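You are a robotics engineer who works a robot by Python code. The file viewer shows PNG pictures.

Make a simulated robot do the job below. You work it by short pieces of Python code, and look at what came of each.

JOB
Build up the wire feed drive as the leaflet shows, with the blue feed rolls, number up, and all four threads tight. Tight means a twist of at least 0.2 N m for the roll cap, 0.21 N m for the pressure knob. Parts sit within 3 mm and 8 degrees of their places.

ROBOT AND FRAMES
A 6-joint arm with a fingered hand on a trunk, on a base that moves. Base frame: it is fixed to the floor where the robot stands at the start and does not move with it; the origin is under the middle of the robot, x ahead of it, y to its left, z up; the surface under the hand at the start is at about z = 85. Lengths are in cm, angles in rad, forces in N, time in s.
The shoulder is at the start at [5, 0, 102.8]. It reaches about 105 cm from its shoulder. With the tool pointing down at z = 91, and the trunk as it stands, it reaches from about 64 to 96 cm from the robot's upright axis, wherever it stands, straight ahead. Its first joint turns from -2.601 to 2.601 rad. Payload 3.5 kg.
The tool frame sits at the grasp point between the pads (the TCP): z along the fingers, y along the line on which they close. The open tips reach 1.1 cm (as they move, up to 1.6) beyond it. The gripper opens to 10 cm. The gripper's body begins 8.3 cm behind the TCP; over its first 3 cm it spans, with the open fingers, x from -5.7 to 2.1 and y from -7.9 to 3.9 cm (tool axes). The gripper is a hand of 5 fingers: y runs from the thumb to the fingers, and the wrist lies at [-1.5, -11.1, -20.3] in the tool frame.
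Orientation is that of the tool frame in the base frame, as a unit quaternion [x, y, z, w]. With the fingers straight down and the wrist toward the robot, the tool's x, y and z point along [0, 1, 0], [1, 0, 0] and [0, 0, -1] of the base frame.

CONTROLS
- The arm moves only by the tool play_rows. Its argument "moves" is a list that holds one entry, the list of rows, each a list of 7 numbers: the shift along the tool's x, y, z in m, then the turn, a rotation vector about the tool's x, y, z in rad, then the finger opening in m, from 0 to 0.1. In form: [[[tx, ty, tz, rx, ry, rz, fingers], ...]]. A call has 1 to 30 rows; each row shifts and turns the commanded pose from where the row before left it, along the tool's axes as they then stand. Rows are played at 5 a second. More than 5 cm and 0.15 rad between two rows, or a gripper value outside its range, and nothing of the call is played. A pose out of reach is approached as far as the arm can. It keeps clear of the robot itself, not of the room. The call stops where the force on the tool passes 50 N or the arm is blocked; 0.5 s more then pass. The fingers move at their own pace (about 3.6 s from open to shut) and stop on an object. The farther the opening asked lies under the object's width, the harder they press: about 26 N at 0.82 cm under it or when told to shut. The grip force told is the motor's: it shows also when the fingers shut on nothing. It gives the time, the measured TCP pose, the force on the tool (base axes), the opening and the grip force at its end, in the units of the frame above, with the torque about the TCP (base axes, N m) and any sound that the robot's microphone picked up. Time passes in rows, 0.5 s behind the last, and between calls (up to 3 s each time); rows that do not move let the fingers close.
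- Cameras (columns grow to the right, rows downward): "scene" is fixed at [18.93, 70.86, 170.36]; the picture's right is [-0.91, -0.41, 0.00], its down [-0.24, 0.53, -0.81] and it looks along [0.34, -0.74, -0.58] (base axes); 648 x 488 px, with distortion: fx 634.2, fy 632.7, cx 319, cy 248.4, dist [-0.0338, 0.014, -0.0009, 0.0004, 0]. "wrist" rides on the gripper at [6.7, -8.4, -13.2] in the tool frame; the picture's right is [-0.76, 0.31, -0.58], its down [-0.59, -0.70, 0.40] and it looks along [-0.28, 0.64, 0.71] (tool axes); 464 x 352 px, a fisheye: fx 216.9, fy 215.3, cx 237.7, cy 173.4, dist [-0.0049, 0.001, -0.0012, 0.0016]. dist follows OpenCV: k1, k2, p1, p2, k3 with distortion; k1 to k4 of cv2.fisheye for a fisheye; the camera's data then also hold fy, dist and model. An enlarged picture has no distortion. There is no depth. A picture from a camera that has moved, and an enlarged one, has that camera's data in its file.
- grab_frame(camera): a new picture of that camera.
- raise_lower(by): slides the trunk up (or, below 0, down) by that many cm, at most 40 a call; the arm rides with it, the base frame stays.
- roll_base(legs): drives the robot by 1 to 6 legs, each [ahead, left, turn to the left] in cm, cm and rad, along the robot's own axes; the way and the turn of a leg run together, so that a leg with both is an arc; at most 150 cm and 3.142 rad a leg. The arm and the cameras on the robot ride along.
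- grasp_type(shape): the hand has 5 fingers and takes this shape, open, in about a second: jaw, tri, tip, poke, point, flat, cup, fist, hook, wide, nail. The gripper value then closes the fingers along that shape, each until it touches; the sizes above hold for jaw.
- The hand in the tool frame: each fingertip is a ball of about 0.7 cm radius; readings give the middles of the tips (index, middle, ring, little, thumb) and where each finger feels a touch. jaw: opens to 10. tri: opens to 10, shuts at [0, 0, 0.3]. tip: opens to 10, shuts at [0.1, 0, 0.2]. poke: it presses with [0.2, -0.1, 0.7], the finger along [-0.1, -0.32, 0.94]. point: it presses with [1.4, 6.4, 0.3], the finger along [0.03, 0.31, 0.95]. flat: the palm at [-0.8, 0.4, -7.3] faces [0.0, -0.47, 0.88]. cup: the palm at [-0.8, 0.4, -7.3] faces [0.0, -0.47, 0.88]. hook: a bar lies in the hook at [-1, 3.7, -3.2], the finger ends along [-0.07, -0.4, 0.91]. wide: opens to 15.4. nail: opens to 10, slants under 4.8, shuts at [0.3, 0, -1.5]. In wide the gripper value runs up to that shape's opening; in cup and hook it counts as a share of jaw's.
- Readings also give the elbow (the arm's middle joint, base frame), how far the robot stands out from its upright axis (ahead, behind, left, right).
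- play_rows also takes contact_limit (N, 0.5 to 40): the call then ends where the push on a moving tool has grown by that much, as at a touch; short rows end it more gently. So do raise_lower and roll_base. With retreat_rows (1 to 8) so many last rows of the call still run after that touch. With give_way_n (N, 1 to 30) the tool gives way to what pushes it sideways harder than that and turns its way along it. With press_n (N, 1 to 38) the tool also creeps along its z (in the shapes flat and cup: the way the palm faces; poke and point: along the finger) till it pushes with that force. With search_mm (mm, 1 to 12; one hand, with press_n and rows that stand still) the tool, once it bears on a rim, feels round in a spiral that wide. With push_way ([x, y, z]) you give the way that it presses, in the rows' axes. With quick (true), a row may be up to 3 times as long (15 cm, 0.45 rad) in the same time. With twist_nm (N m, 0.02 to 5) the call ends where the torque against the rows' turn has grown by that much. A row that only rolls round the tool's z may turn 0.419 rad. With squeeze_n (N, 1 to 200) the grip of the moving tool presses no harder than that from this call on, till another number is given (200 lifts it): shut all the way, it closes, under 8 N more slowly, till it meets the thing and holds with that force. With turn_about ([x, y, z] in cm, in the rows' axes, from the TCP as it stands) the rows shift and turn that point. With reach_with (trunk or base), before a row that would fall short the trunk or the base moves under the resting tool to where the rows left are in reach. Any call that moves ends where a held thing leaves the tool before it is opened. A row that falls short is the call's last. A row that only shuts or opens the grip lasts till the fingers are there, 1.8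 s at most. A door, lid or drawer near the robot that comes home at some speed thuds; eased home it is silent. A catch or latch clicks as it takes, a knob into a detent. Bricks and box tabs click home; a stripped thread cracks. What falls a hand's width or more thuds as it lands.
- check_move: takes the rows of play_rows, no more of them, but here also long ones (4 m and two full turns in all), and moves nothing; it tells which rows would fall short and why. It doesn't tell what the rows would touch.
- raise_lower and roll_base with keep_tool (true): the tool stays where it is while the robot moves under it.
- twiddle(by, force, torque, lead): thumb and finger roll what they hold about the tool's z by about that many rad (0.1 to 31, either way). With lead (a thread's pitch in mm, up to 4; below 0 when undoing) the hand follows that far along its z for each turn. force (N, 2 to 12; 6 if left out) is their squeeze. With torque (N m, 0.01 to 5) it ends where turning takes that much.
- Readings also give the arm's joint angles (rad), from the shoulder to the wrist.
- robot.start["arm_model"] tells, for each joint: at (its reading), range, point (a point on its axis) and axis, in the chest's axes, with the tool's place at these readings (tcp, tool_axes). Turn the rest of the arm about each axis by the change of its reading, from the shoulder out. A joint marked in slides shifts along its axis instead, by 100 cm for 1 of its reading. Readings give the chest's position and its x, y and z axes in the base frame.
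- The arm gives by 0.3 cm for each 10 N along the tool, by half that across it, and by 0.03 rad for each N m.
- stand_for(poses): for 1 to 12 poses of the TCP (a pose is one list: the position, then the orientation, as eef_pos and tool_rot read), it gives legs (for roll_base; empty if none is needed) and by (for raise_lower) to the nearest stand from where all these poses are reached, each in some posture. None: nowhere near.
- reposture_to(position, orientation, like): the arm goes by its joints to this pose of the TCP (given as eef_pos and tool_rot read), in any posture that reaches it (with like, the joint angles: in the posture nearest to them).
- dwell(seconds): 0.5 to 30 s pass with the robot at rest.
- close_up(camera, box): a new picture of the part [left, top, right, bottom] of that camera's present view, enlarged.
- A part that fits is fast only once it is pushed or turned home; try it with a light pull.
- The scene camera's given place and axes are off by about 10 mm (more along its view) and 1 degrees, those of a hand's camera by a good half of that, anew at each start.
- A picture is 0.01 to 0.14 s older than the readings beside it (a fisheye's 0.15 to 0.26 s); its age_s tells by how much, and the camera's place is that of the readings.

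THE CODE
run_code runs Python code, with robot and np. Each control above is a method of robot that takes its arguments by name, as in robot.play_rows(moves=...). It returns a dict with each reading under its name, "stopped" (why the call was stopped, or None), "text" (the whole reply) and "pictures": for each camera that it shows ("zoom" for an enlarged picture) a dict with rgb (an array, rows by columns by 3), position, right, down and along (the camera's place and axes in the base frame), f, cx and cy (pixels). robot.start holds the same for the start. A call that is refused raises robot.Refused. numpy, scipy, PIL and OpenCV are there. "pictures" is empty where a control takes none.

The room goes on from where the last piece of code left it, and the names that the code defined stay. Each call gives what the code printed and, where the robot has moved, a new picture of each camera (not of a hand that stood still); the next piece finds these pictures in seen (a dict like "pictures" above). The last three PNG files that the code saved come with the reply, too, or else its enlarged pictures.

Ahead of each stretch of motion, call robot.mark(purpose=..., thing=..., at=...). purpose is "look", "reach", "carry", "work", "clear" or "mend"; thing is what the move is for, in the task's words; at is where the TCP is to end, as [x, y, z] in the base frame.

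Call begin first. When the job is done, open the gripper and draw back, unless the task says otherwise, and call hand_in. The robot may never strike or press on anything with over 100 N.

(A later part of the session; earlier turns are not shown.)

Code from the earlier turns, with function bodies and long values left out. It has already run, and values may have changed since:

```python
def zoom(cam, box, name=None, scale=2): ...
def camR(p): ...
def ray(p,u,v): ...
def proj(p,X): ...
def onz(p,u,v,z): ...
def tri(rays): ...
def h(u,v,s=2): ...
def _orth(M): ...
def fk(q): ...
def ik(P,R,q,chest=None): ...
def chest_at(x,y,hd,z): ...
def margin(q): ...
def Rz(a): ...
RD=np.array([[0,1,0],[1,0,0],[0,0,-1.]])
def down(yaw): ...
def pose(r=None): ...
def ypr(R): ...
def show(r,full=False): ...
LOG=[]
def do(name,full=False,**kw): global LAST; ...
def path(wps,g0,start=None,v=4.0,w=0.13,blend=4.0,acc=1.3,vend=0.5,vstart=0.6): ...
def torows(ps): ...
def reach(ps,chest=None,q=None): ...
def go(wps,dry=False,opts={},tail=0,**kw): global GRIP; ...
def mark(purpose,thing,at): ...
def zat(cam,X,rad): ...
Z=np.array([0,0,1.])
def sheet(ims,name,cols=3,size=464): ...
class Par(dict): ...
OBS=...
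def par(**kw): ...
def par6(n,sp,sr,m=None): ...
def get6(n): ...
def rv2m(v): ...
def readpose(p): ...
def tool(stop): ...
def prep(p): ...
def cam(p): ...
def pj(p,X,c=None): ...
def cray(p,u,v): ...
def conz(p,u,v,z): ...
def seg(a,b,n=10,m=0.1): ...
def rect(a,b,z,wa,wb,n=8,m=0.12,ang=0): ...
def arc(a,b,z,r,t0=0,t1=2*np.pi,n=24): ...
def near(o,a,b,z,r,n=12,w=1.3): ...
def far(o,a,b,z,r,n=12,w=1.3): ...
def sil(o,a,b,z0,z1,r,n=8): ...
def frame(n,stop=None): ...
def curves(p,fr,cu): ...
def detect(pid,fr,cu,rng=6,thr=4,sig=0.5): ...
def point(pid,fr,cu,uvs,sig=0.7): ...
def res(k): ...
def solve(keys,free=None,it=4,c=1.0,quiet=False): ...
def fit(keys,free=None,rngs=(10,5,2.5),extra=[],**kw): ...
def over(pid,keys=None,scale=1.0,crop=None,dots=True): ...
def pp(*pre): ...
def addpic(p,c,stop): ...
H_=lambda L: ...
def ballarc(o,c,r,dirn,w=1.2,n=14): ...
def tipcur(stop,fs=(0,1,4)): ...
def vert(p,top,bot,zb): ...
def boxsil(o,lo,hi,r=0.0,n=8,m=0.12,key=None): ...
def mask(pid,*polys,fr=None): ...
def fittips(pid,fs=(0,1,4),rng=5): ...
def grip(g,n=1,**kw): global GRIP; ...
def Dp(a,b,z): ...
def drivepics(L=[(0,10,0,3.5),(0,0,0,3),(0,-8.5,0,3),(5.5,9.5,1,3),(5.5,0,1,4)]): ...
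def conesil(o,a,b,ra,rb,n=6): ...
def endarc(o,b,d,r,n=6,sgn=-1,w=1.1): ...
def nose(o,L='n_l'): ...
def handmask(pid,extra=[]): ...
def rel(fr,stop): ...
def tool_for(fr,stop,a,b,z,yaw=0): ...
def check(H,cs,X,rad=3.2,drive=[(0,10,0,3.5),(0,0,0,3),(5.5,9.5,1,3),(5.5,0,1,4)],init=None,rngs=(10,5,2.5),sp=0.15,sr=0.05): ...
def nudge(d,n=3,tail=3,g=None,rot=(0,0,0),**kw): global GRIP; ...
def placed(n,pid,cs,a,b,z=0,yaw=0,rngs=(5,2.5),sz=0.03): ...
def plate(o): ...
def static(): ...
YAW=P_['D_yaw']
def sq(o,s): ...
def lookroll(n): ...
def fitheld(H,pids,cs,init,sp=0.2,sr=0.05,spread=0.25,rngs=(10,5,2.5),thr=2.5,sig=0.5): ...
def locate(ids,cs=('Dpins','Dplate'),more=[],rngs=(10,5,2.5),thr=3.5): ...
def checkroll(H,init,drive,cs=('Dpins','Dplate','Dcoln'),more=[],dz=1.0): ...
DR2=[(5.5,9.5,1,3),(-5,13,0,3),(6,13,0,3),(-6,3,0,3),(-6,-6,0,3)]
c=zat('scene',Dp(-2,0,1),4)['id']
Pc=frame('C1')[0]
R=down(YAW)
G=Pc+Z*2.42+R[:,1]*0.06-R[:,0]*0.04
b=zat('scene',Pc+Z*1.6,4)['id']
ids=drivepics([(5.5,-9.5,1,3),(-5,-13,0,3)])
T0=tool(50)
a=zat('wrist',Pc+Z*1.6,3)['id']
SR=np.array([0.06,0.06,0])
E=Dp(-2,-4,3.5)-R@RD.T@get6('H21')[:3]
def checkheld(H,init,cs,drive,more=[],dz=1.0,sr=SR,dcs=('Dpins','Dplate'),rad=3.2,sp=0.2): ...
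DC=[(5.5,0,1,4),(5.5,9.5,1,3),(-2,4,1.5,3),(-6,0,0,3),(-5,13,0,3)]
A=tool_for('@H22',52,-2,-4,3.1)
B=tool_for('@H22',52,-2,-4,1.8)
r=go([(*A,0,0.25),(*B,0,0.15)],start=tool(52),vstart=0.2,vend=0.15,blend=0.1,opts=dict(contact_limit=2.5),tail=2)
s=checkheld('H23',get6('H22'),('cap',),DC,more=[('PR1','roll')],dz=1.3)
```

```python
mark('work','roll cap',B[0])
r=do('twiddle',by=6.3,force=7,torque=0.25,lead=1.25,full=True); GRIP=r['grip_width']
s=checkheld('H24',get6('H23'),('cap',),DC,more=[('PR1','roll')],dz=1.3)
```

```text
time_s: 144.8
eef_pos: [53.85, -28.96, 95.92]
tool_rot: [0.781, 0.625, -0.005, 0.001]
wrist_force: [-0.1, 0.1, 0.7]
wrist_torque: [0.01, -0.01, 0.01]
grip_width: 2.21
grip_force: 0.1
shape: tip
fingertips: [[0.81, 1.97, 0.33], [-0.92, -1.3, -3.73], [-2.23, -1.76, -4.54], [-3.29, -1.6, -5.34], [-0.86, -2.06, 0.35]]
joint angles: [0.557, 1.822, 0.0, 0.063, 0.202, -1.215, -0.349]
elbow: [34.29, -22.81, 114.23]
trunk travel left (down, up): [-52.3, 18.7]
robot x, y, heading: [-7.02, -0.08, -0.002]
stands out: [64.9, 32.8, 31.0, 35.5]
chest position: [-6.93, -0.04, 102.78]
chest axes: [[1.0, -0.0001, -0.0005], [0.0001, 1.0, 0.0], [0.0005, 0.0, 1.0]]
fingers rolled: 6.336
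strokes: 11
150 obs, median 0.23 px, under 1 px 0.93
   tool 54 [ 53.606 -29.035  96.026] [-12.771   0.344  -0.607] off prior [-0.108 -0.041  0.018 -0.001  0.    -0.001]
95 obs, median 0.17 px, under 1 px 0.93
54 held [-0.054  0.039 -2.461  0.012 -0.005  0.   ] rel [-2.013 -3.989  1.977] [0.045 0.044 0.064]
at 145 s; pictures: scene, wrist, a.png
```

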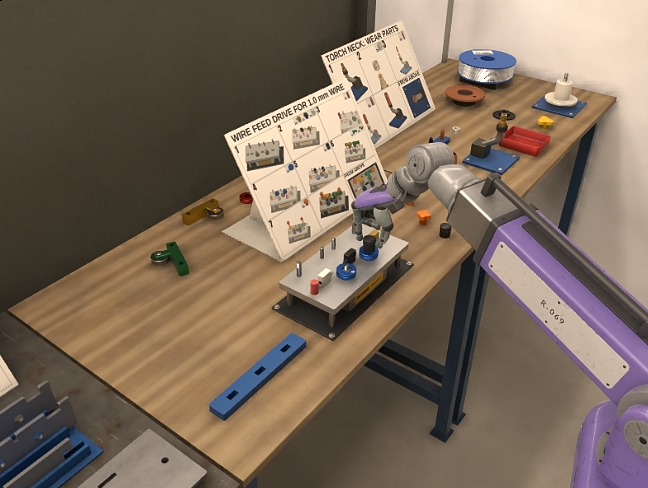

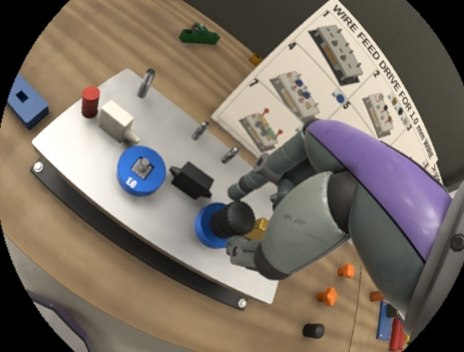

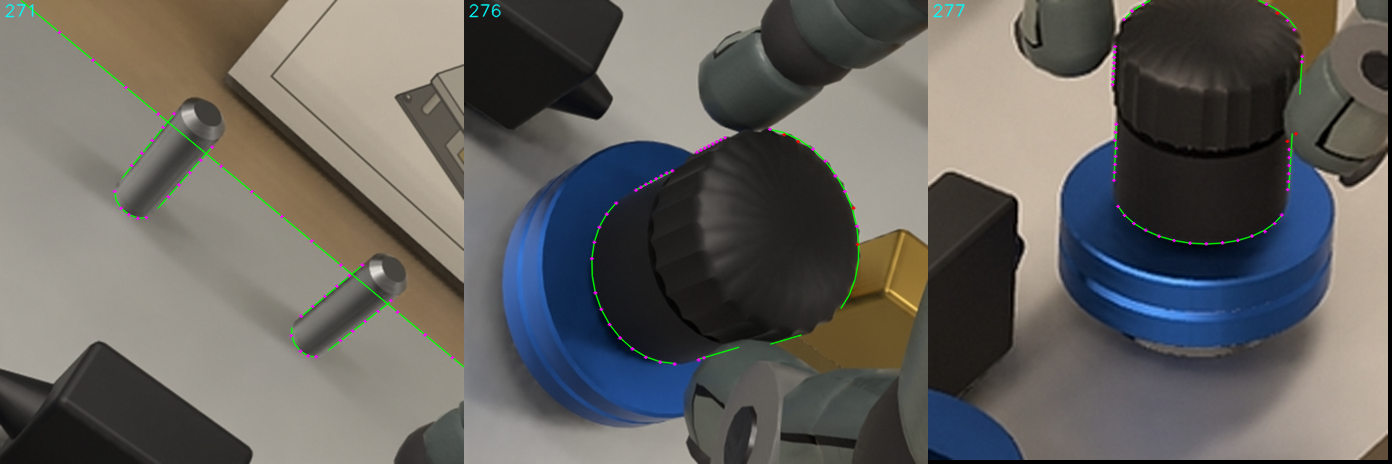

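```python
r=do('twiddle',by=15,force=7,torque=0.26,lead=1.4,full=True); GRIP=r['grip_width']
s=checkheld('H25',get6('H24'),('cap',),DC,more=[('PR1','roll')],dz=1.3)
```

```text
time_s: 204.1
eef_pos: [54.63, -29.64, 95.64]
tool_rot: [0.957, -0.288, 0.002, 0.011]
wrist_force: [0.5, 0.3, 0.0]
mean force: [2.89, -0.86, 0.57]
wrist_torque: [-0.02, -0.01, 0.0]
grip_width: 3.52
grip_force: 0.0
shape: tip
fingertips: [[-0.02, 2.58, 0.46], [-0.97, -1.22, -3.21], [-2.4, -1.63, -4.09], [-3.36, -1.54, -4.89], [-0.05, -2.65, 0.26]]
joint angles: [0.3, 1.77, 0.0, 0.176, -0.679, -1.892, 1.677]
elbow: [50.22, -16.25, 113.79]
trunk travel left (down, up): [-52.3, 18.7]
robot x, y, heading: [-7.02, -0.08, -0.002]
stands out: [74.9, 32.8, 31.0, 33.7]
chest position: [-7.01, 0.03, 102.82]
chest axes: [[1.0, -0.0001, -0.0008], [0.0001, 1.0, -0.0001], [0.0008, 0.0001, 1.0]]
fingers rolled: 10.507
strokes: 17
111 obs, median 0.26 px, under 1 px 0.95
   tool 55 [ 54.45  -29.529  95.707] [-123.57    -1.026    0.833] off prior [-0.119  0.135  0.028  0.    -0.003 -0.001]
33 obs, median 0.43 px, under 1 px 0.67
55 held [ 0.149 -0.274 -2.558  0.087  0.102  0.   ] rel [-1.301 -4.394  1.561] [-110.414    4.834    5.819]
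at 204 s; pictures: scene, wrist, a.png
```

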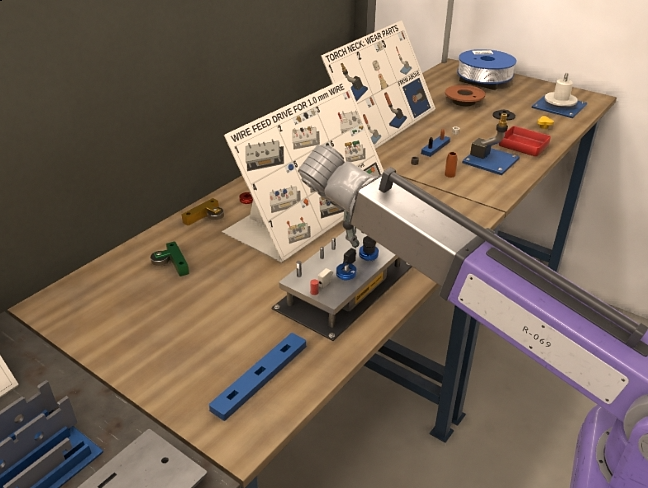

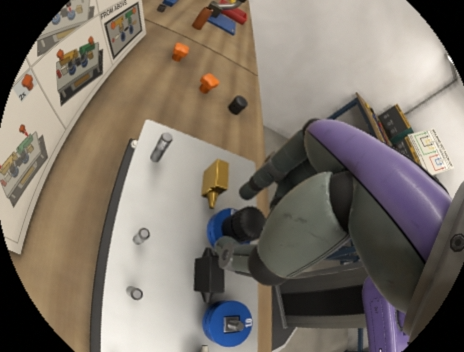

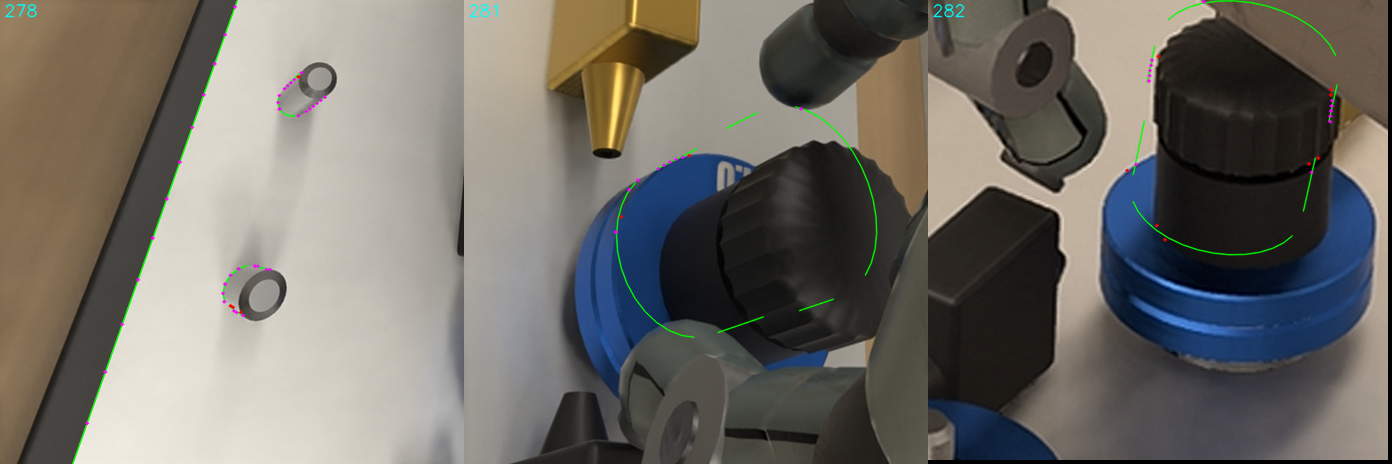

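```python
print({k:v for k,v in r.items() if k not in('pictures','text')})
for k in [k for k in OBS if k[1]=='@H25']: OBS.pop(k)
ids=drivepics([(5.5,-9.5,1,3),(6,-13,0,3),(-5,-13,0,3),(-2,4,1.5,3)]); ids=[278]+ids
locate(ids,more=[('PR1','roll')])
mask(282,[(335,145),(424,205),(648,205),(648,0),(335,0)])
par6('PC2',np.array([0.05,0.05,0.3]),np.array([0.005,0.005,0]),np.r_[Dp(-2,-4,1.8),0,0,0]); fit([(281,'PC2','cap'),(282,'PC2','cap')],free=['PC2'],thr=2.5); print(rel('PC2',None))
sheet([over(281),over(282,None,2.3,(224,150,424,350)),over(ids[1])],'a.png')
```

```text
{'stopped': None, 'time_s': 204.1, 'eef_pos': [54.63, -29.64, 95.64], 'tool_rot': [0.957, -0.288, 0.002, 0.011], 'wrist_force': [0.5, 0.3, 0.0], 'mean force': [2.89, -0.86, 0.57], 'wrist_torque': [-0.02, -0.01, 0.0], 'grip_width': 3.52, 'grip_force': 0.0, 'shape': 'tip', 'fingertips': [[-0.02, 2.58, 0.46], [-0.97, -1.22, -3.21], [-2.4, -1.63, -4.09], [-3.36, -1.54, -4.89], [-0.05, -2.65, 0.26]], 'joint angles': [0.3, 1.77, 0.0, 0.176, -0.679, -1.892, 1.677], 'elbow': [50.22, -16.25, 113.79], 'trunk travel left (down, up)': [-52.3, 18.7], 'robot x, y, heading': [-7.02, -0.08, -0.002], 'stands out': [74.9, 32.8, 31.0, 33.7], 'chest position': [-7.01, 0.03, 102.82], 'chest axes': [[1.0, -0.0001, -0.0008], [0.0001, 1.0, -0.0001], [0.0008, 0.0001, 1.0]], 'fingers rolled': 10.507, 'strokes': 17}
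174 obs, median 0.18 px, under 1 px 0.97
   tool 55 [ 54.462 -29.532  95.715] [-123.556   -1.114    0.699] off prior [-0.107  0.132  0.035  0.    -0.001 -0.001]
78 obs, median 0.18 px, under 1 px 0.90
(array([-1.996, -3.993,  1.789]), array([12.815,  0.107,  0.034]))
at 204 s; pictures: a.png
```

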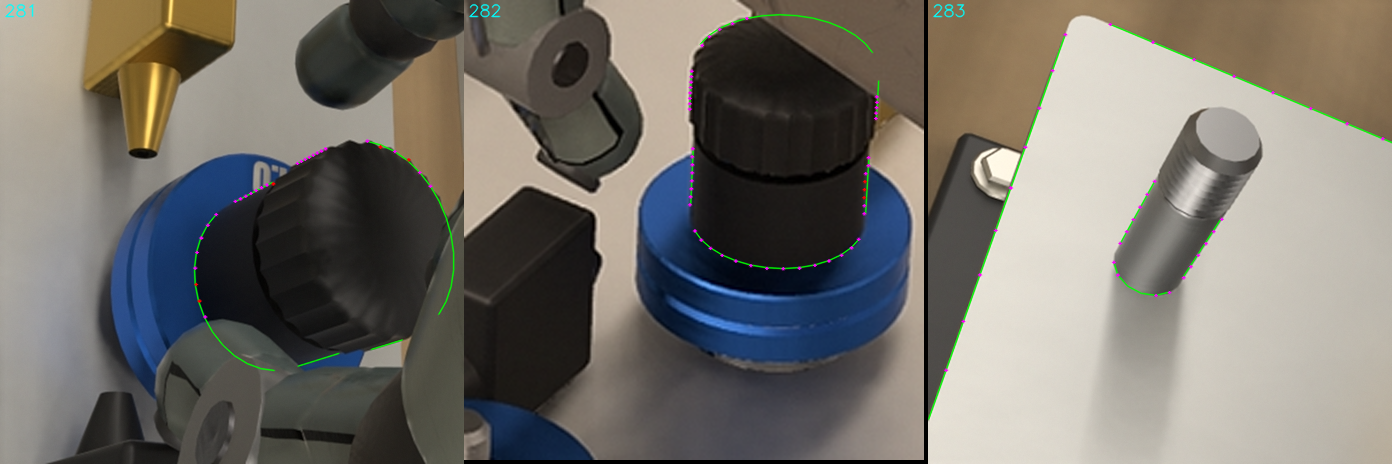

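```python
T0=tool(55); C=Dp(-2,-4,4.2); R=down(0.0)
mark('work','roll cap',C)
r=go([(C+Z*0.5,down(np.radians(-118)),4.2,1.0),(C+Z*0.5,down(np.radians(-20)),4.2),(C+R[:,1]*0.07,R,3.7)],start=T0,blend=1,tail=3,w=0.145)
s=checkheld('H25',[-0.07,0,-2.42,0,0,0],('cap',),DC,more=[('PR1','roll')],dz=1.3)
```

```text
23 rows; least joint margins [1.963 0.577 0.053 2.185 0.115 1.324]
t 208.7 P [ 53.78 -29.08  95.76] ypr [ 0.081 -0.081 -0.081] F [0.6, -0.6, 1.2] T [0.03, 0.01, 0.01] w 3.58 gf 0.1 stop None
    {'mean force': [-0.11, 0.0, -0.19], "joints allow a turn about the tool's z of": [2.269, -0.524]}
   miss [ 0.159 -0.059 -0.028] [-0.081 -0.081  0.081]
147 obs, median 0.28 px, under 1 px 0.90
   tool 56 [ 53.649 -29.172  95.824] [ 0.03  -0.005 -0.138] off prior [-0.057 -0.055  0.034 -0.002  0.001 -0.001]
104 obs, median 0.22 px, under 1 px 0.93
56 held [-0.098  0.168 -2.445  0.002 -0.002  0.   ] rel [-2.003 -3.989  1.791] [12.845 -0.111 -0.008]
at 209 s; pictures: scene, wrist, a.png
```

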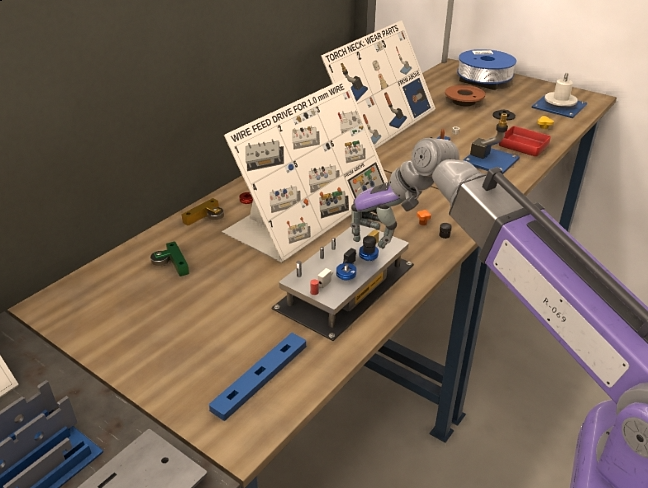

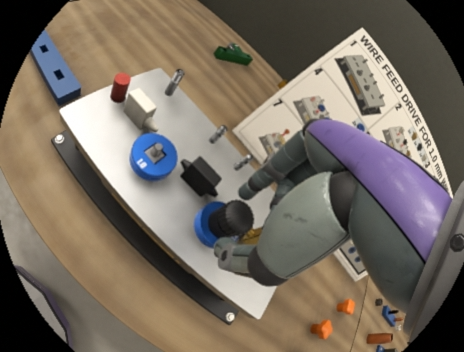

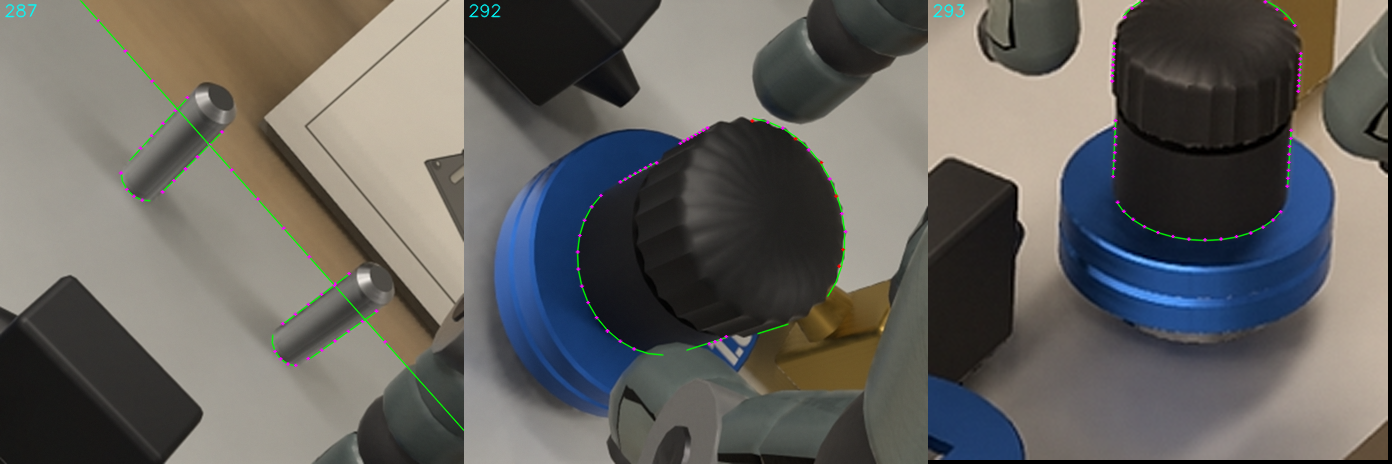

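```python
r=nudge(R[:,0]*0.13,n=1,tail=6,g=0,squeeze_n=25); print(r['fingertips'])
def turn(ang,step,about,**kw):
    n=int(round(abs(ang)/step)); return do('play_rows',moves=[[[0,0,0,0,0,ang/n,GRIP/100]]*n],turn_about=[float(x) for x in about],**kw)
r=turn(0.6,0.06,[0.03,-0.1,0],twist_nm=0.26); print(r['fingertips'])
X=Dp(-2,-4,3.5); a=zat('wrist',X,3.2); b=zat('scene',X,4); sheet([over(a['id']),over(b['id'],None,2.3,(224,150,424,350))],'a.png')
```

```text
t 210.6 P [ 53.8  -28.98  95.64] ypr [ 0.    -0.081 -0.081] F [-2.4, 0.3, 0.9] T [-0.03, -0.01, -0.03] w 2.43 gf 18.0 stop None
    {'mean force': [-0.99, 0.34, -0.15], 'touch': [[0.13, 1.23, 0.25], None, None, None, [-0.03, -1.37, 0.24]], "joints allow a turn about the tool's z of": [2.269, -0.524]}
[[0.06, 1.69, 0.4], [-0.77, -1.64, -4.23], [-2.32, -1.96, -4.97], [-3.15, -1.65, -6.03], [0.09, -1.89, 0.32]]
t 212.1 P [ 53.75 -27.99  95.58] ypr [-10.388   0.132   0.558] F [-0.7, 11.8, 0.0] T [0.06, 0.02, 0.05] w 2.0 gf 24.9 stop stopped in row 5: the torque grew by the amount asked; the commanded pose is now the measured one
    {'touch': [[0.05, 0.55, 0.17], None, None, None, [-1.04, -1.33, 0.07]], "joints allow a turn about the tool's z of": [2.094, -0.698], 'stopped in row 5': 'the torque grew by the amount asked; the commanded pose is now the measured one'}
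[[0.25, 0.79, 0.29], [-0.8, -1.49, -4.88], [-2.25, -1.89, -5.44], [-3.17, -1.67, -6.35], [-1.18, -1.66, 0.12]]
at 212 s; pictures: scene, wrist, a.png
```

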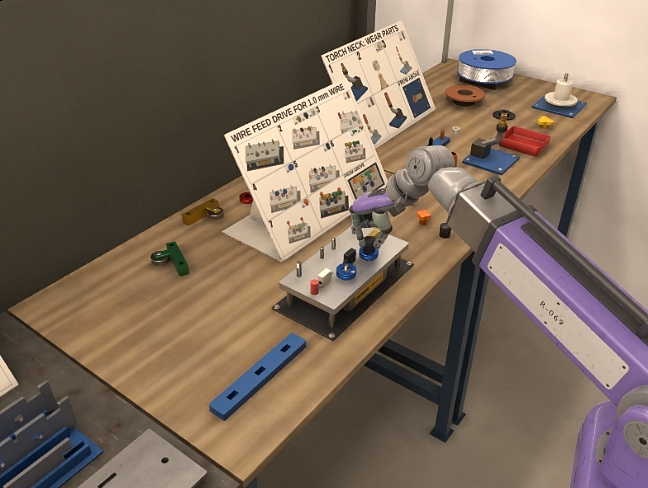

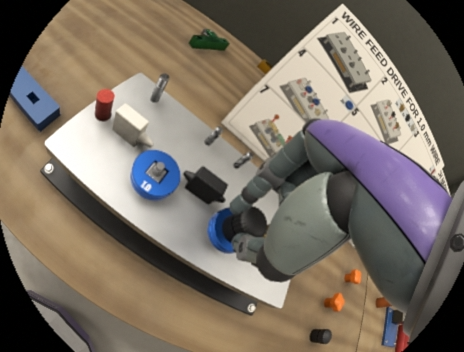

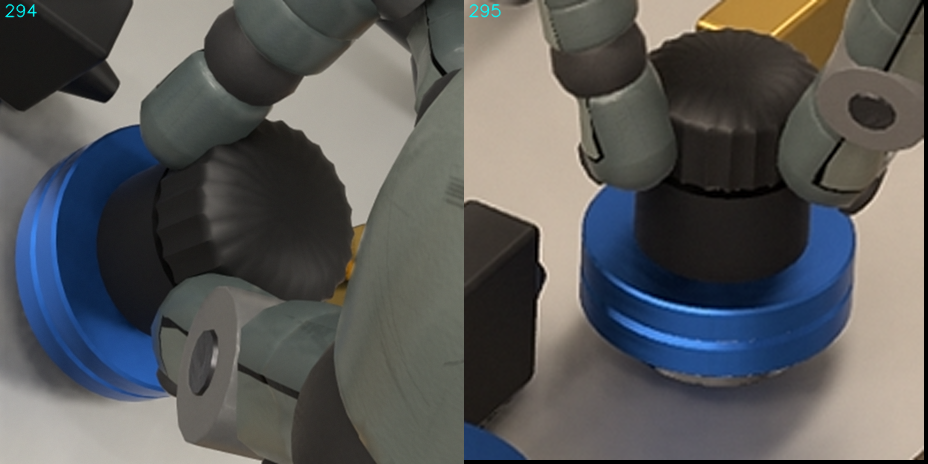

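```python
mark('clear','roll cap',pose()[0]+Z*4)
r=nudge(np.array([0,-0.7,0]),n=3,tail=4,g=4.2); print(r['fingertips'])
s=len(LOG); ids=drivepics(DC)
for i in ids: handmask(i,[(np.array([0,0,0.2]),1.9),(np.array([0,0,1.8]),1.6),(np.array([0,2.8,0]),1.0),(np.array([0,3.2,-2]),1.2)])
locate(ids,more=[('PR1','roll')]); T0=tool(s)
R=down(YAW-0.1); Pc=frame('C2')[0]; G=Pc+Z*2.42+R[:,1]*0.03-R[:,0]*0.04
mark('reach','second roll cap',G)
r=go([(T0[0]+Z*1.5,T0[1],4.2,1.5),(T0[0]+Z*4.5,T0[1],4.4),(G+Z*10,R,4.6),(G+Z*2.3,R,4.4)],start=T0,blend=3,tail=3)
s=len(LOG); a=zat('wrist',Pc+Z*1.6,3)['id']; b=zat('scene',Pc+Z*1.6,4)['id']; handmask(a); ids=drivepics([(5.5,-9.5,1,3),(-5,-13,0,3)])
locate([a]+ids,more=[('C2','cap')]); print(s,R.T@(tool(s)[0]-G))
NP=[zat('wrist',X,2.8)['id'] for X in [(49.3,-55.5,87),(54.8,-62.5,87)]]; print(NP)
sheet([over(a),over(b,[(b,'C2','cap')],2.3,(224,150,424,350))],'a.png')
```

```text
t 213.6 P [ 53.59 -29.18  95.56] ypr [-10.55    0.03    0.323] F [0.3, 0.1, 0.5] T [-0.03, 0.01, -0.03] w 4.1 gf 0.1 stop None
    {'mean force': [-0.18, 0.12, 0.27], "joints allow a turn about the tool's z of": [2.094, -0.698]}
[[0.06, 2.72, 0.43], [-0.87, -1.15, -3.13], [-2.29, -1.55, -4.14], [-3.31, -1.56, -4.8], [-0.04, -2.89, 0.37]]
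153 obs, median 0.27 px, under 1 px 0.88
   tool 59 [ 53.598 -29.141  95.686] [-10.739   0.152   0.38 ] off prior [ 0.026  0.013  0.041 -0.001  0.001 -0.002]
16 rows; least joint margins [1.591 0.519 0.066 2.457 0.711 2.294]
t 217.3 P [ 43.33 -52.74  89.6 ] ypr [-18.552  -0.16    0.026] F [0.0, -0.3, -0.9] T [0.0, 0.01, 0.0] w 4.89 gf 0.0 stop None
    {'mean force': [0.13, -0.07, -0.22], "joints allow a turn about the tool's z of": [2.443, -0.524]}
   miss [ 0.011  0.037 -0.214] [-0.026 -0.16  -0.007]
168 obs, median 0.11 px, under 1 px 0.92
   tool 60 [ 43.368 -52.69   89.677] [-18.533  -0.051   0.144] off prior [ 0.073 -0.015  0.056  0.001  0.     0.001]
60 [ 0.097  0.019 -2.162]
[305, 306]
at 217 s; pictures: scene, wrist, a.png
```

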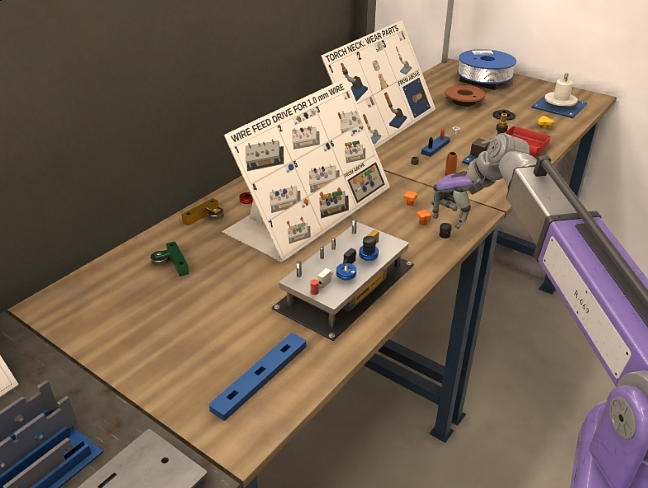

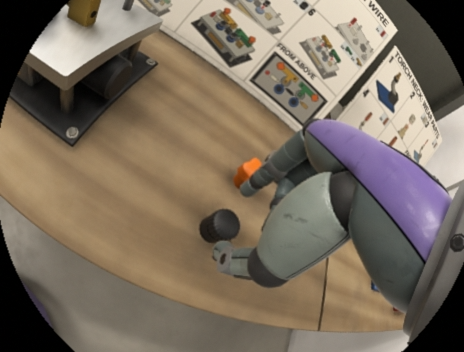

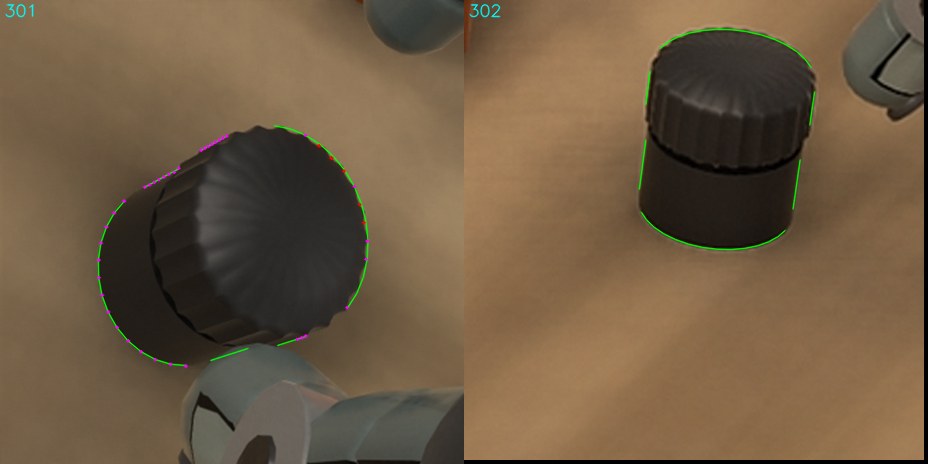

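```python
r=go([(G,R,3.6,0.8)],start=tool(60),vstart=0.5,vend=0.2)
r=grip(0,squeeze_n=8); print(r['fingertips'])
assert r['grip_force']>3 and r['grip_width']>1.5
a=zat('wrist',Pc+Z*1.6,3)['id']; handmask(a)
fitheld('H26',(a,),('cap',),[-0.05,0,-2.42,0,0,0],sr=SR); print(get6('H26'))
R2=down(YAW); E=Dp(-2,4,3.45)-R2@RD.T@get6('H26')[:3]
mark('carry','second roll cap',E-Z*1.3)
r=go([(G+Z*1.5,R,0,1.0),(G+Z*14,R,0),(E+Z*4,R2,0),(E,R2,0)],start=(G,R),vstart=0.3,blend=3.5,tail=3)
print(r['fingertips'])
s=checkheld('H27',get6('H26'),('cap',),DR2,dz=1.5)
```

```text
3 rows; least joint margins [1.589 0.725 0.135 2.449 0.831 2.273]
t 218.3 P [ 43.36 -52.72  87.51] ypr [-18.552  -0.16    0.026] F [-0.1, -0.2, 0.4] T [-0.05, 0.03, -0.02] w 3.44 gf 0.1 stop None
    {"joints allow a turn about the tool's z of": [2.618, -0.698]}
   miss [ 0.041  0.057 -0.004] [-0.026 -0.16  -0.007]
t 219.6 P [ 43.35 -52.72  87.54] ypr [-18.552  -0.16    0.026] F [0.4, 0.0, 0.0] T [0.0, -0.02, 0.0] w 2.44 gf 7.9 stop None
    {'mean force': [-0.11, -0.11, 0.19], 'touch': [[0.01, 1.12, 0.28], None, None, None, [0.1, -1.46, 0.27]], "joints allow a turn about the tool's z of": [2.618, -0.698]}
[[0.11, 1.54, 0.31], [-0.95, -1.5, -3.93], [-2.32, -1.72, -4.67], [-3.25, -1.76, -5.5], [0.14, -2.03, 0.33]]
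32 obs, median 0.09 px, under 1 px 0.94
[-0.165  0.025 -2.605  0.022  0.041  0.   ]
20 rows; least joint margins [1.589 0.481 0.047 2.449 0.666 2.273]
t 224.6 P [ 55.64 -21.3   97.57] ypr [-12.913   0.071  -0.09 ] F [0.7, 0.0, -0.5] T [0.03, -0.02, -0.02] w 2.2 gf 8.1 stop None
    {'mean force': [-0.05, -0.14, -0.22], 'touch': [[0.02, 1.01, 0.37], None, None, None, [0.1, -1.46, 0.28]], "joints allow a turn about the tool's z of": [1.92, -0.873]}
   miss [ 0.159 -0.019 -0.073] [-0.071  0.09  -0.098]
[[0.11, 1.54, 0.31], [-0.79, -1.55, -4.79], [-2.27, -1.97, -5.38], [-3.18, -1.67, -6.17], [0.19, -2.07, 0.21]]
91 obs, median 0.05 px, under 1 px 0.90
   tool 63 [ 55.557 -21.323  97.573] [-12.876   0.054  -0.062] off prior [-0.006 -0.022  0.008  0.    -0.     0.   ]
75 obs, median 0.18 px, under 1 px 0.89
63 held [-0.165  0.056 -2.513  0.001 -0.011  0.   ] rel [-1.919  4.004  3.471] [-0.061 -0.584  0.013]
at 225 s; pictures: scene, wrist, a.png
```

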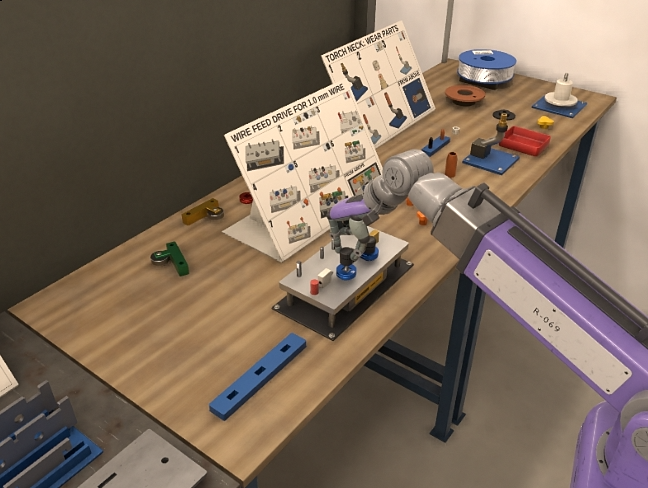

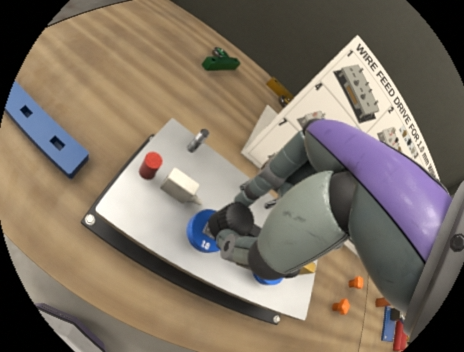

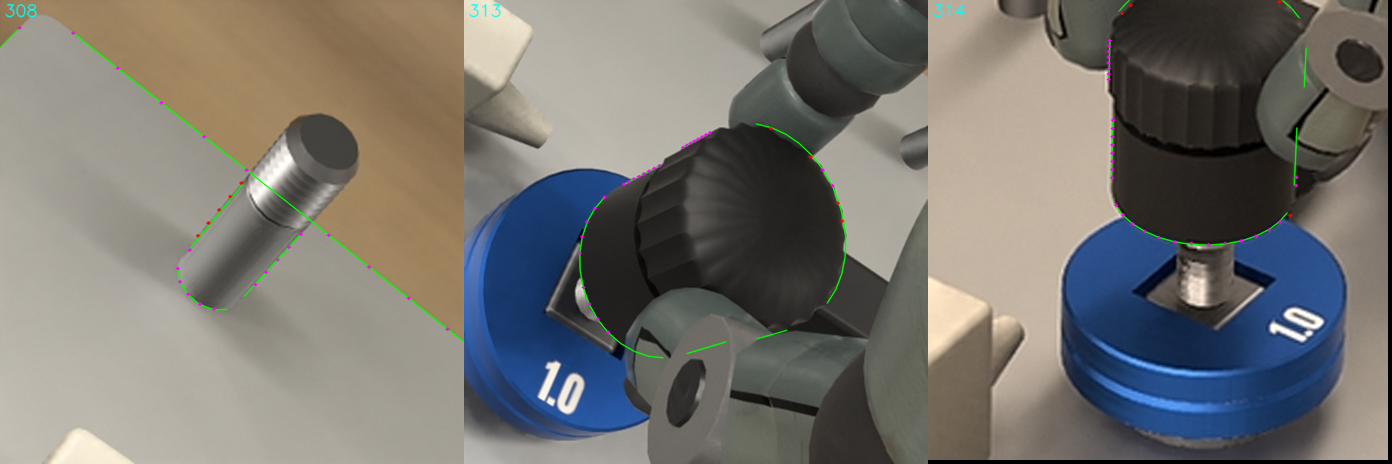

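```python
A=tool_for('@H27',63,-2,4,3.05); B=tool_for('@H27',63,-2,4,1.8)
mark('carry','second roll cap',B[0]+Z*0.4)
r=go([(*A,0,0.25),(*B,0,0.15)],start=tool(63),vstart=0.2,vend=0.15,blend=0.1,opts=dict(contact_limit=2.5),tail=2); print(r['fingertips'])
s=checkheld('H28',get6('H27'),('cap',),DR2,dz=1.3)
q,ang=rel('@H28',s)
if q[2]<2.35 and np.hypot(q[0]+2,q[1]-4)<0.12 and max(abs(ang[1:]))<3:
    mark('work','second roll cap',B[0])
    r=do('twiddle',by=17,force=7,torque=0.07,lead=1.5,full=True); GRIP=r['grip_width']
    s=checkheld('H29',get6('H28'),('cap',),DR2,dz=1.3)
```

```text
13 rows; least joint margins [2.151 0.55  0.046 2.741 0.78  2.804]
t 227.1 P [ 55.44 -21.31  96.29] ypr [-12.913   0.644  -0.073] F [1.1, 0.6, -0.2] T [0.0, -0.04, 0.0] w 2.17 gf 8.2 stop stopped in row 10: the force on the tool changed by as much as was asked; the commanded pose now lies on the row's line, as far along as the tool got
    {'touch': [[-0.04, 1.14, 0.33], None, None, None, [0.08, -1.53, 0.26]], "joints allow a turn about the tool's z of": [1.92, -0.873], 'stopped in row 10': "the force on the tool changed by as much as was asked; the commanded pose now lies on the row's line, as far along as the tool got"}
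   miss [-0.062  0.004  0.39 ] [ 0.004  0.006 -0.098]
[[0.11, 1.54, 0.31], [-0.79, -1.55, -4.79], [-2.27, -1.97, -5.38], [-3.18, -1.67, -6.17], [0.15, -1.93, 0.29]]
91 obs, median 0.06 px, under 1 px 0.87
   tool 64 [ 55.447 -21.289  96.3  ] [-12.864   0.77    0.01 ] off prior [ 0.035 -0.019  0.016  0.001  0.001 -0.001]
77 obs, median 0.17 px, under 1 px 0.91
64 held [-0.095  0.042 -2.561 -0.    -0.021  0.   ] rel [-1.995  4.003  2.152] [-0.049 -0.437 -0.011]
time_s: 265.1
eef_pos: [55.53, -21.15, 95.98]
tool_rot: [0.782, 0.624, -0.005, -0.005]
wrist_force: [0.4, 0.0, -0.3]
wrist_torque: [-0.01, -0.02, 0.0]
grip_width: 2.84
grip_force: 0.1
shape: tip
fingertips: [[-0.03, 2.0, 0.42], [-0.8, -1.39, -3.71], [-2.26, -1.87, -4.4], [-3.29, -1.66, -5.37], [0.19, -2.49, 0.36]]
joint angles: [0.41, 1.834, 0.0, 0.045, 0.115, -1.211, -0.192]
elbow: [35.7, -16.53, 114.16]
trunk travel left (down, up): [-52.3, 18.7]
robot x, y, heading: [-7.02, -0.09, -0.002]
stands out: [66.8, 32.8, 31.0, 31.0]
chest position: [-7.0, 0.08, 102.84]
chest axes: [[1.0, -0.0002, -0.0006], [0.0002, 1.0, -0.0002], [0.0006, 0.0002, 1.0]]
fingers rolled: 14.19
strokes: 19
stopped: the twist at the wrist rose to the torque asked for
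88 obs, median 0.05 px, under 1 px 0.89
   tool 65 [ 55.386 -21.26   96.045] [-12.889   0.718  -0.017] off prior [-0.124 -0.124  0.018  0.001 -0.001 -0.   ]
85 obs, median 0.30 px, under 1 px 0.93
65 held [-0.039  0.041 -2.66   0.002 -0.02   0.   ] rel [-2.004  4.016  1.797] [-0.075 -0.4    0.091]
at 265 s; pictures: scene, wrist, a.png
```

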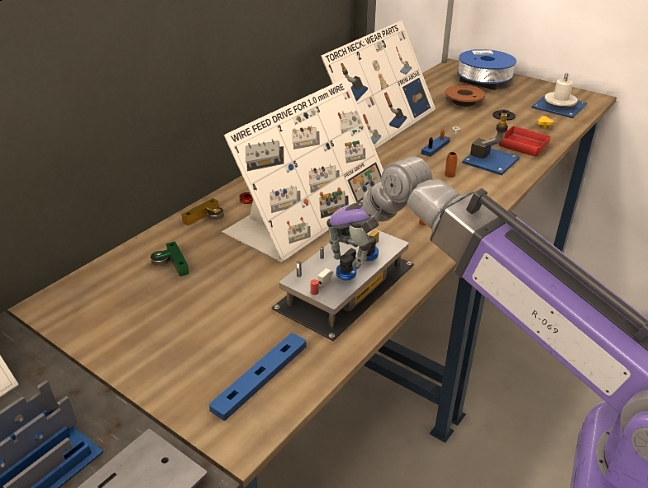

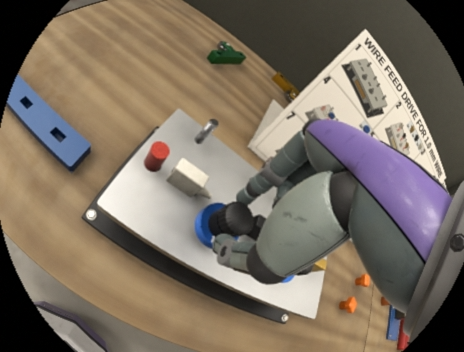

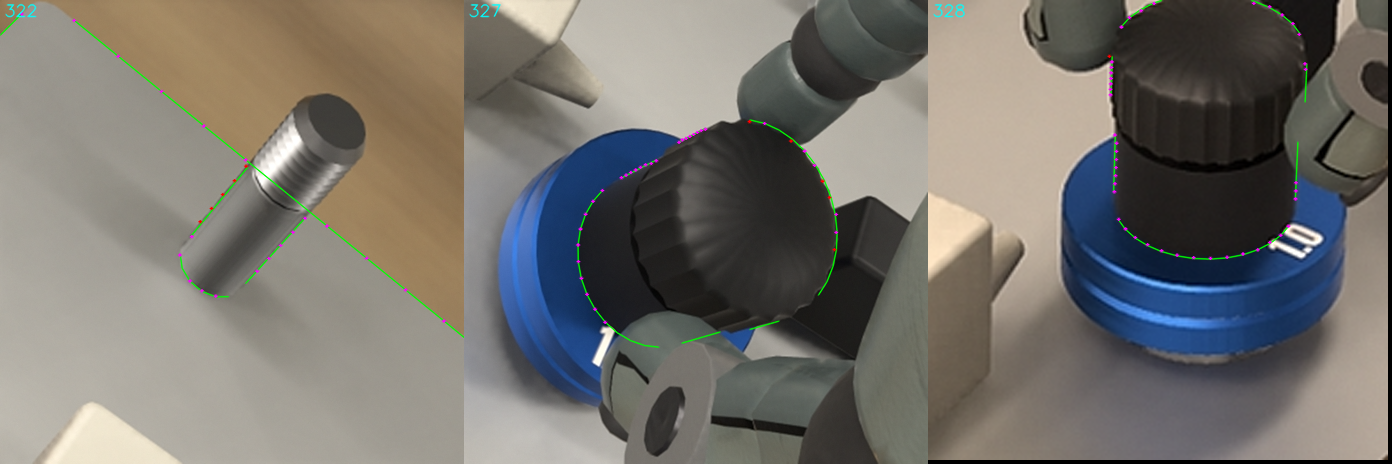

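```python
T0=tool(65); R=down(np.radians(5)); C=Dp(-2,4,4.15)+R[:,1]*0.03
mark('reach','second roll cap',C)
r=go([(T0[0]+Z*0.6,T0[1],3.8,0.4),(C+Z*3.0,R,6.0,1.0)],start=T0,vstart=0.2,blend=0.3,v=2)
r=do('grasp_type',shape='tri'); GRIP=r['grip_width']
r=go([(C+Z*1.0,R,5.0,0.25),(C,R,3.7,0.3)],start=(C+Z*3,R),vstart=0.2,vend=0.2,tail=3); print(r['fingertips'])
s=checkheld('H30',[-0.03,0,-2.35,0,0,0],('cap',),DR2,dz=1.3)
```

```text
7 rows; least joint margins [2.091 0.538 0.046 2.524 0.689 2.449]
t 267.6 P [ 55.22 -21.12  98.55] ypr [ 5.106 -0.155 -0.169] F [0.3, -0.4, 0.8] T [-0.02, -0.01, 0.01] w 6.01 gf 0.1 stop None
    {"joints allow a turn about the tool's z of": [2.094, -0.524]}
   miss [-0.135  0.098 -0.188] [-0.155 -0.169  0.106]
t 268.5 P [ 55.22 -21.12  98.56] ypr [ 5.106 -0.07  -0.246] F [-1.1, -0.4, 0.0] T [0.01, 0.01, 0.01] w 9.67 gf 0.1 stop None
15 rows; least joint margins [2.091 0.537 0.058 2.519 0.689 2.43 ]
t 272.0 P [ 55.5  -21.26  95.7 ] ypr [ 5.106 -0.07  -0.246] F [0.6, -0.5, 0.5] T [0.02, -0.03, -0.01] w 3.63 gf 0.0 stop None
    {'mean force': [-0.26, 0.21, -0.11], "joints allow a turn about the tool's z of": [2.269, -0.524]}
   miss [ 0.145 -0.042 -0.038] [-0.239 -0.092  0.106]
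[[0.89, 2.47, 0.32], [-0.84, 2.53, 0.45], [-2.37, -1.73, -3.98], [-3.26, -1.67, -4.85], [-0.04, -2.65, 0.3]]
90 obs, median 0.13 px, under 1 px 0.92
   tool 68 [ 55.403 -21.243  95.71 ] [ 5.089 -0.155 -0.27 ] off prior [-0.044  0.027 -0.006 -0.002 -0.001 -0.001]
99 obs, median 0.19 px, under 1 px 0.94
68 held [-0.093  0.079 -2.299 -0.001 -0.004  0.   ] rel [-2.024  4.034  1.821] [17.905 -0.38  -0.351]
at 272 s; pictures: scene, wrist, a.png
```

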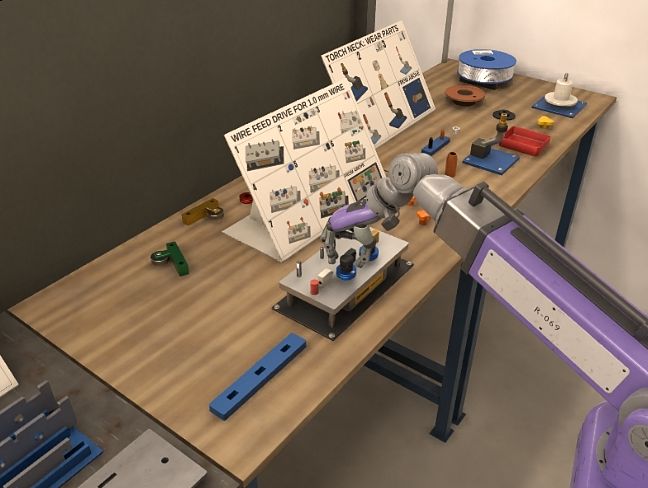

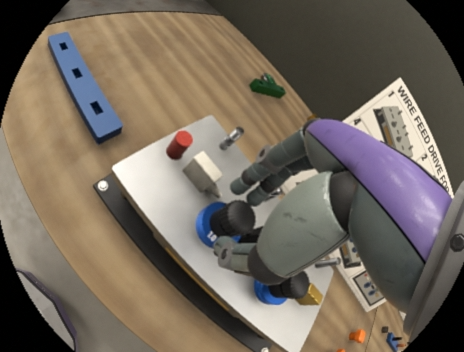

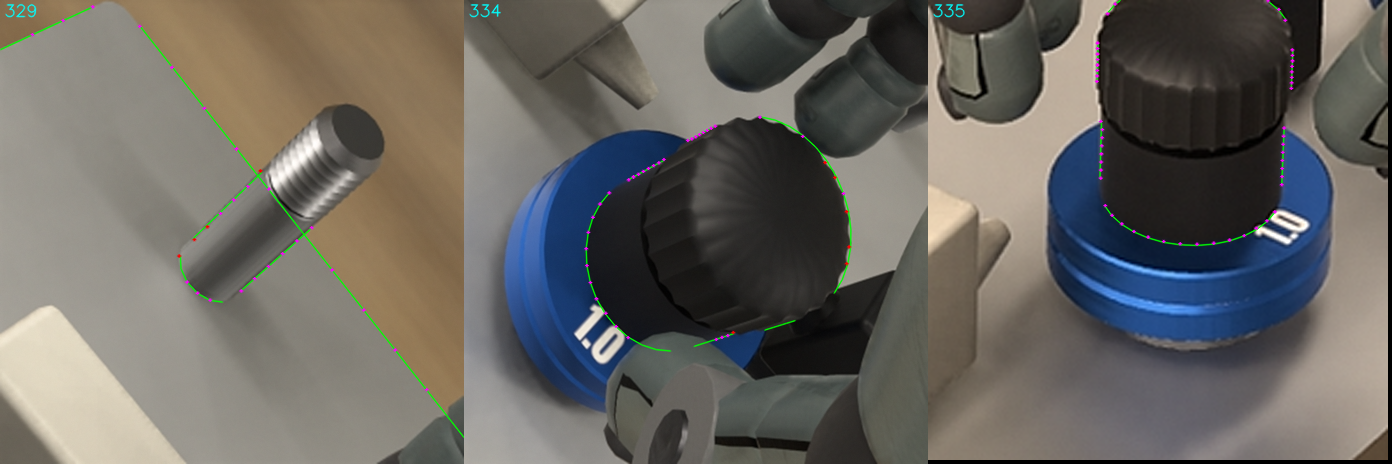

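```python
mark('work','second roll cap',C)
r=grip(0,squeeze_n=20); print(r['fingertips'])
def capshot(b_):
    X=Dp(-2,b_,3.5); a=zat('wrist',X,3.2); b=zat('scene',X,4); return [over(a['id']),over(b['id'],None,2.3,(224,150,424,350))]
I0=capshot(4)
r=turn(0.6,0.05,[0.08,-0.09,0],twist_nm=0.28); print(r['fingertips'])
sheet(I0+capshot(4),'a.png',cols=4)
```

```text
t 273.8 P [ 55.47 -21.23  95.69] ypr [ 5.106 -0.155 -0.169] F [-0.6, 1.2, 0.4] T [0.0, 0.0, -0.01] w 1.82 gf 16.2 stop None
    {'mean force': [-0.39, 0.4, -0.06], 'touch': [[0.59, 1.08, 0.39], [-0.7, 1.11, 0.42], None, None, [-0.17, -1.42, 0.28]], "joints allow a turn about the tool's z of": [2.269, -0.524]}
[[0.83, 1.44, 0.47], [-0.89, 1.61, 0.37], [-2.28, -1.87, -4.8], [-3.16, -1.82, -5.77], [0.18, -1.95, 0.38]]
t 277.1 P [ 55.49 -21.13  95.62] ypr [-21.285  -0.354   0.314] F [-0.2, 1.1, -1.0] T [0.05, -0.02, 0.29] w 1.58 gf 20.0 stop stopped in row 11: the torque grew by the amount asked; the commanded pose is now the measured one
    {'touch': [[0.65, 1.0, 0.24], [-0.62, 1.07, 0.31], None, None, [-0.29, -1.28, 0.16]], "joints allow a turn about the tool's z of": [1.745, -1.047], 'stopped in row 11': 'the torque grew by the amount asked; the commanded pose is now the measured one'}
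[[0.97, 1.34, 0.23], [-0.9, 1.66, 0.33], [-2.3, -1.94, -5.47], [-3.21, -1.72, -6.31], [-0.35, -1.79, 0.23]]
at 277 s; pictures: scene, wrist, a.png
```

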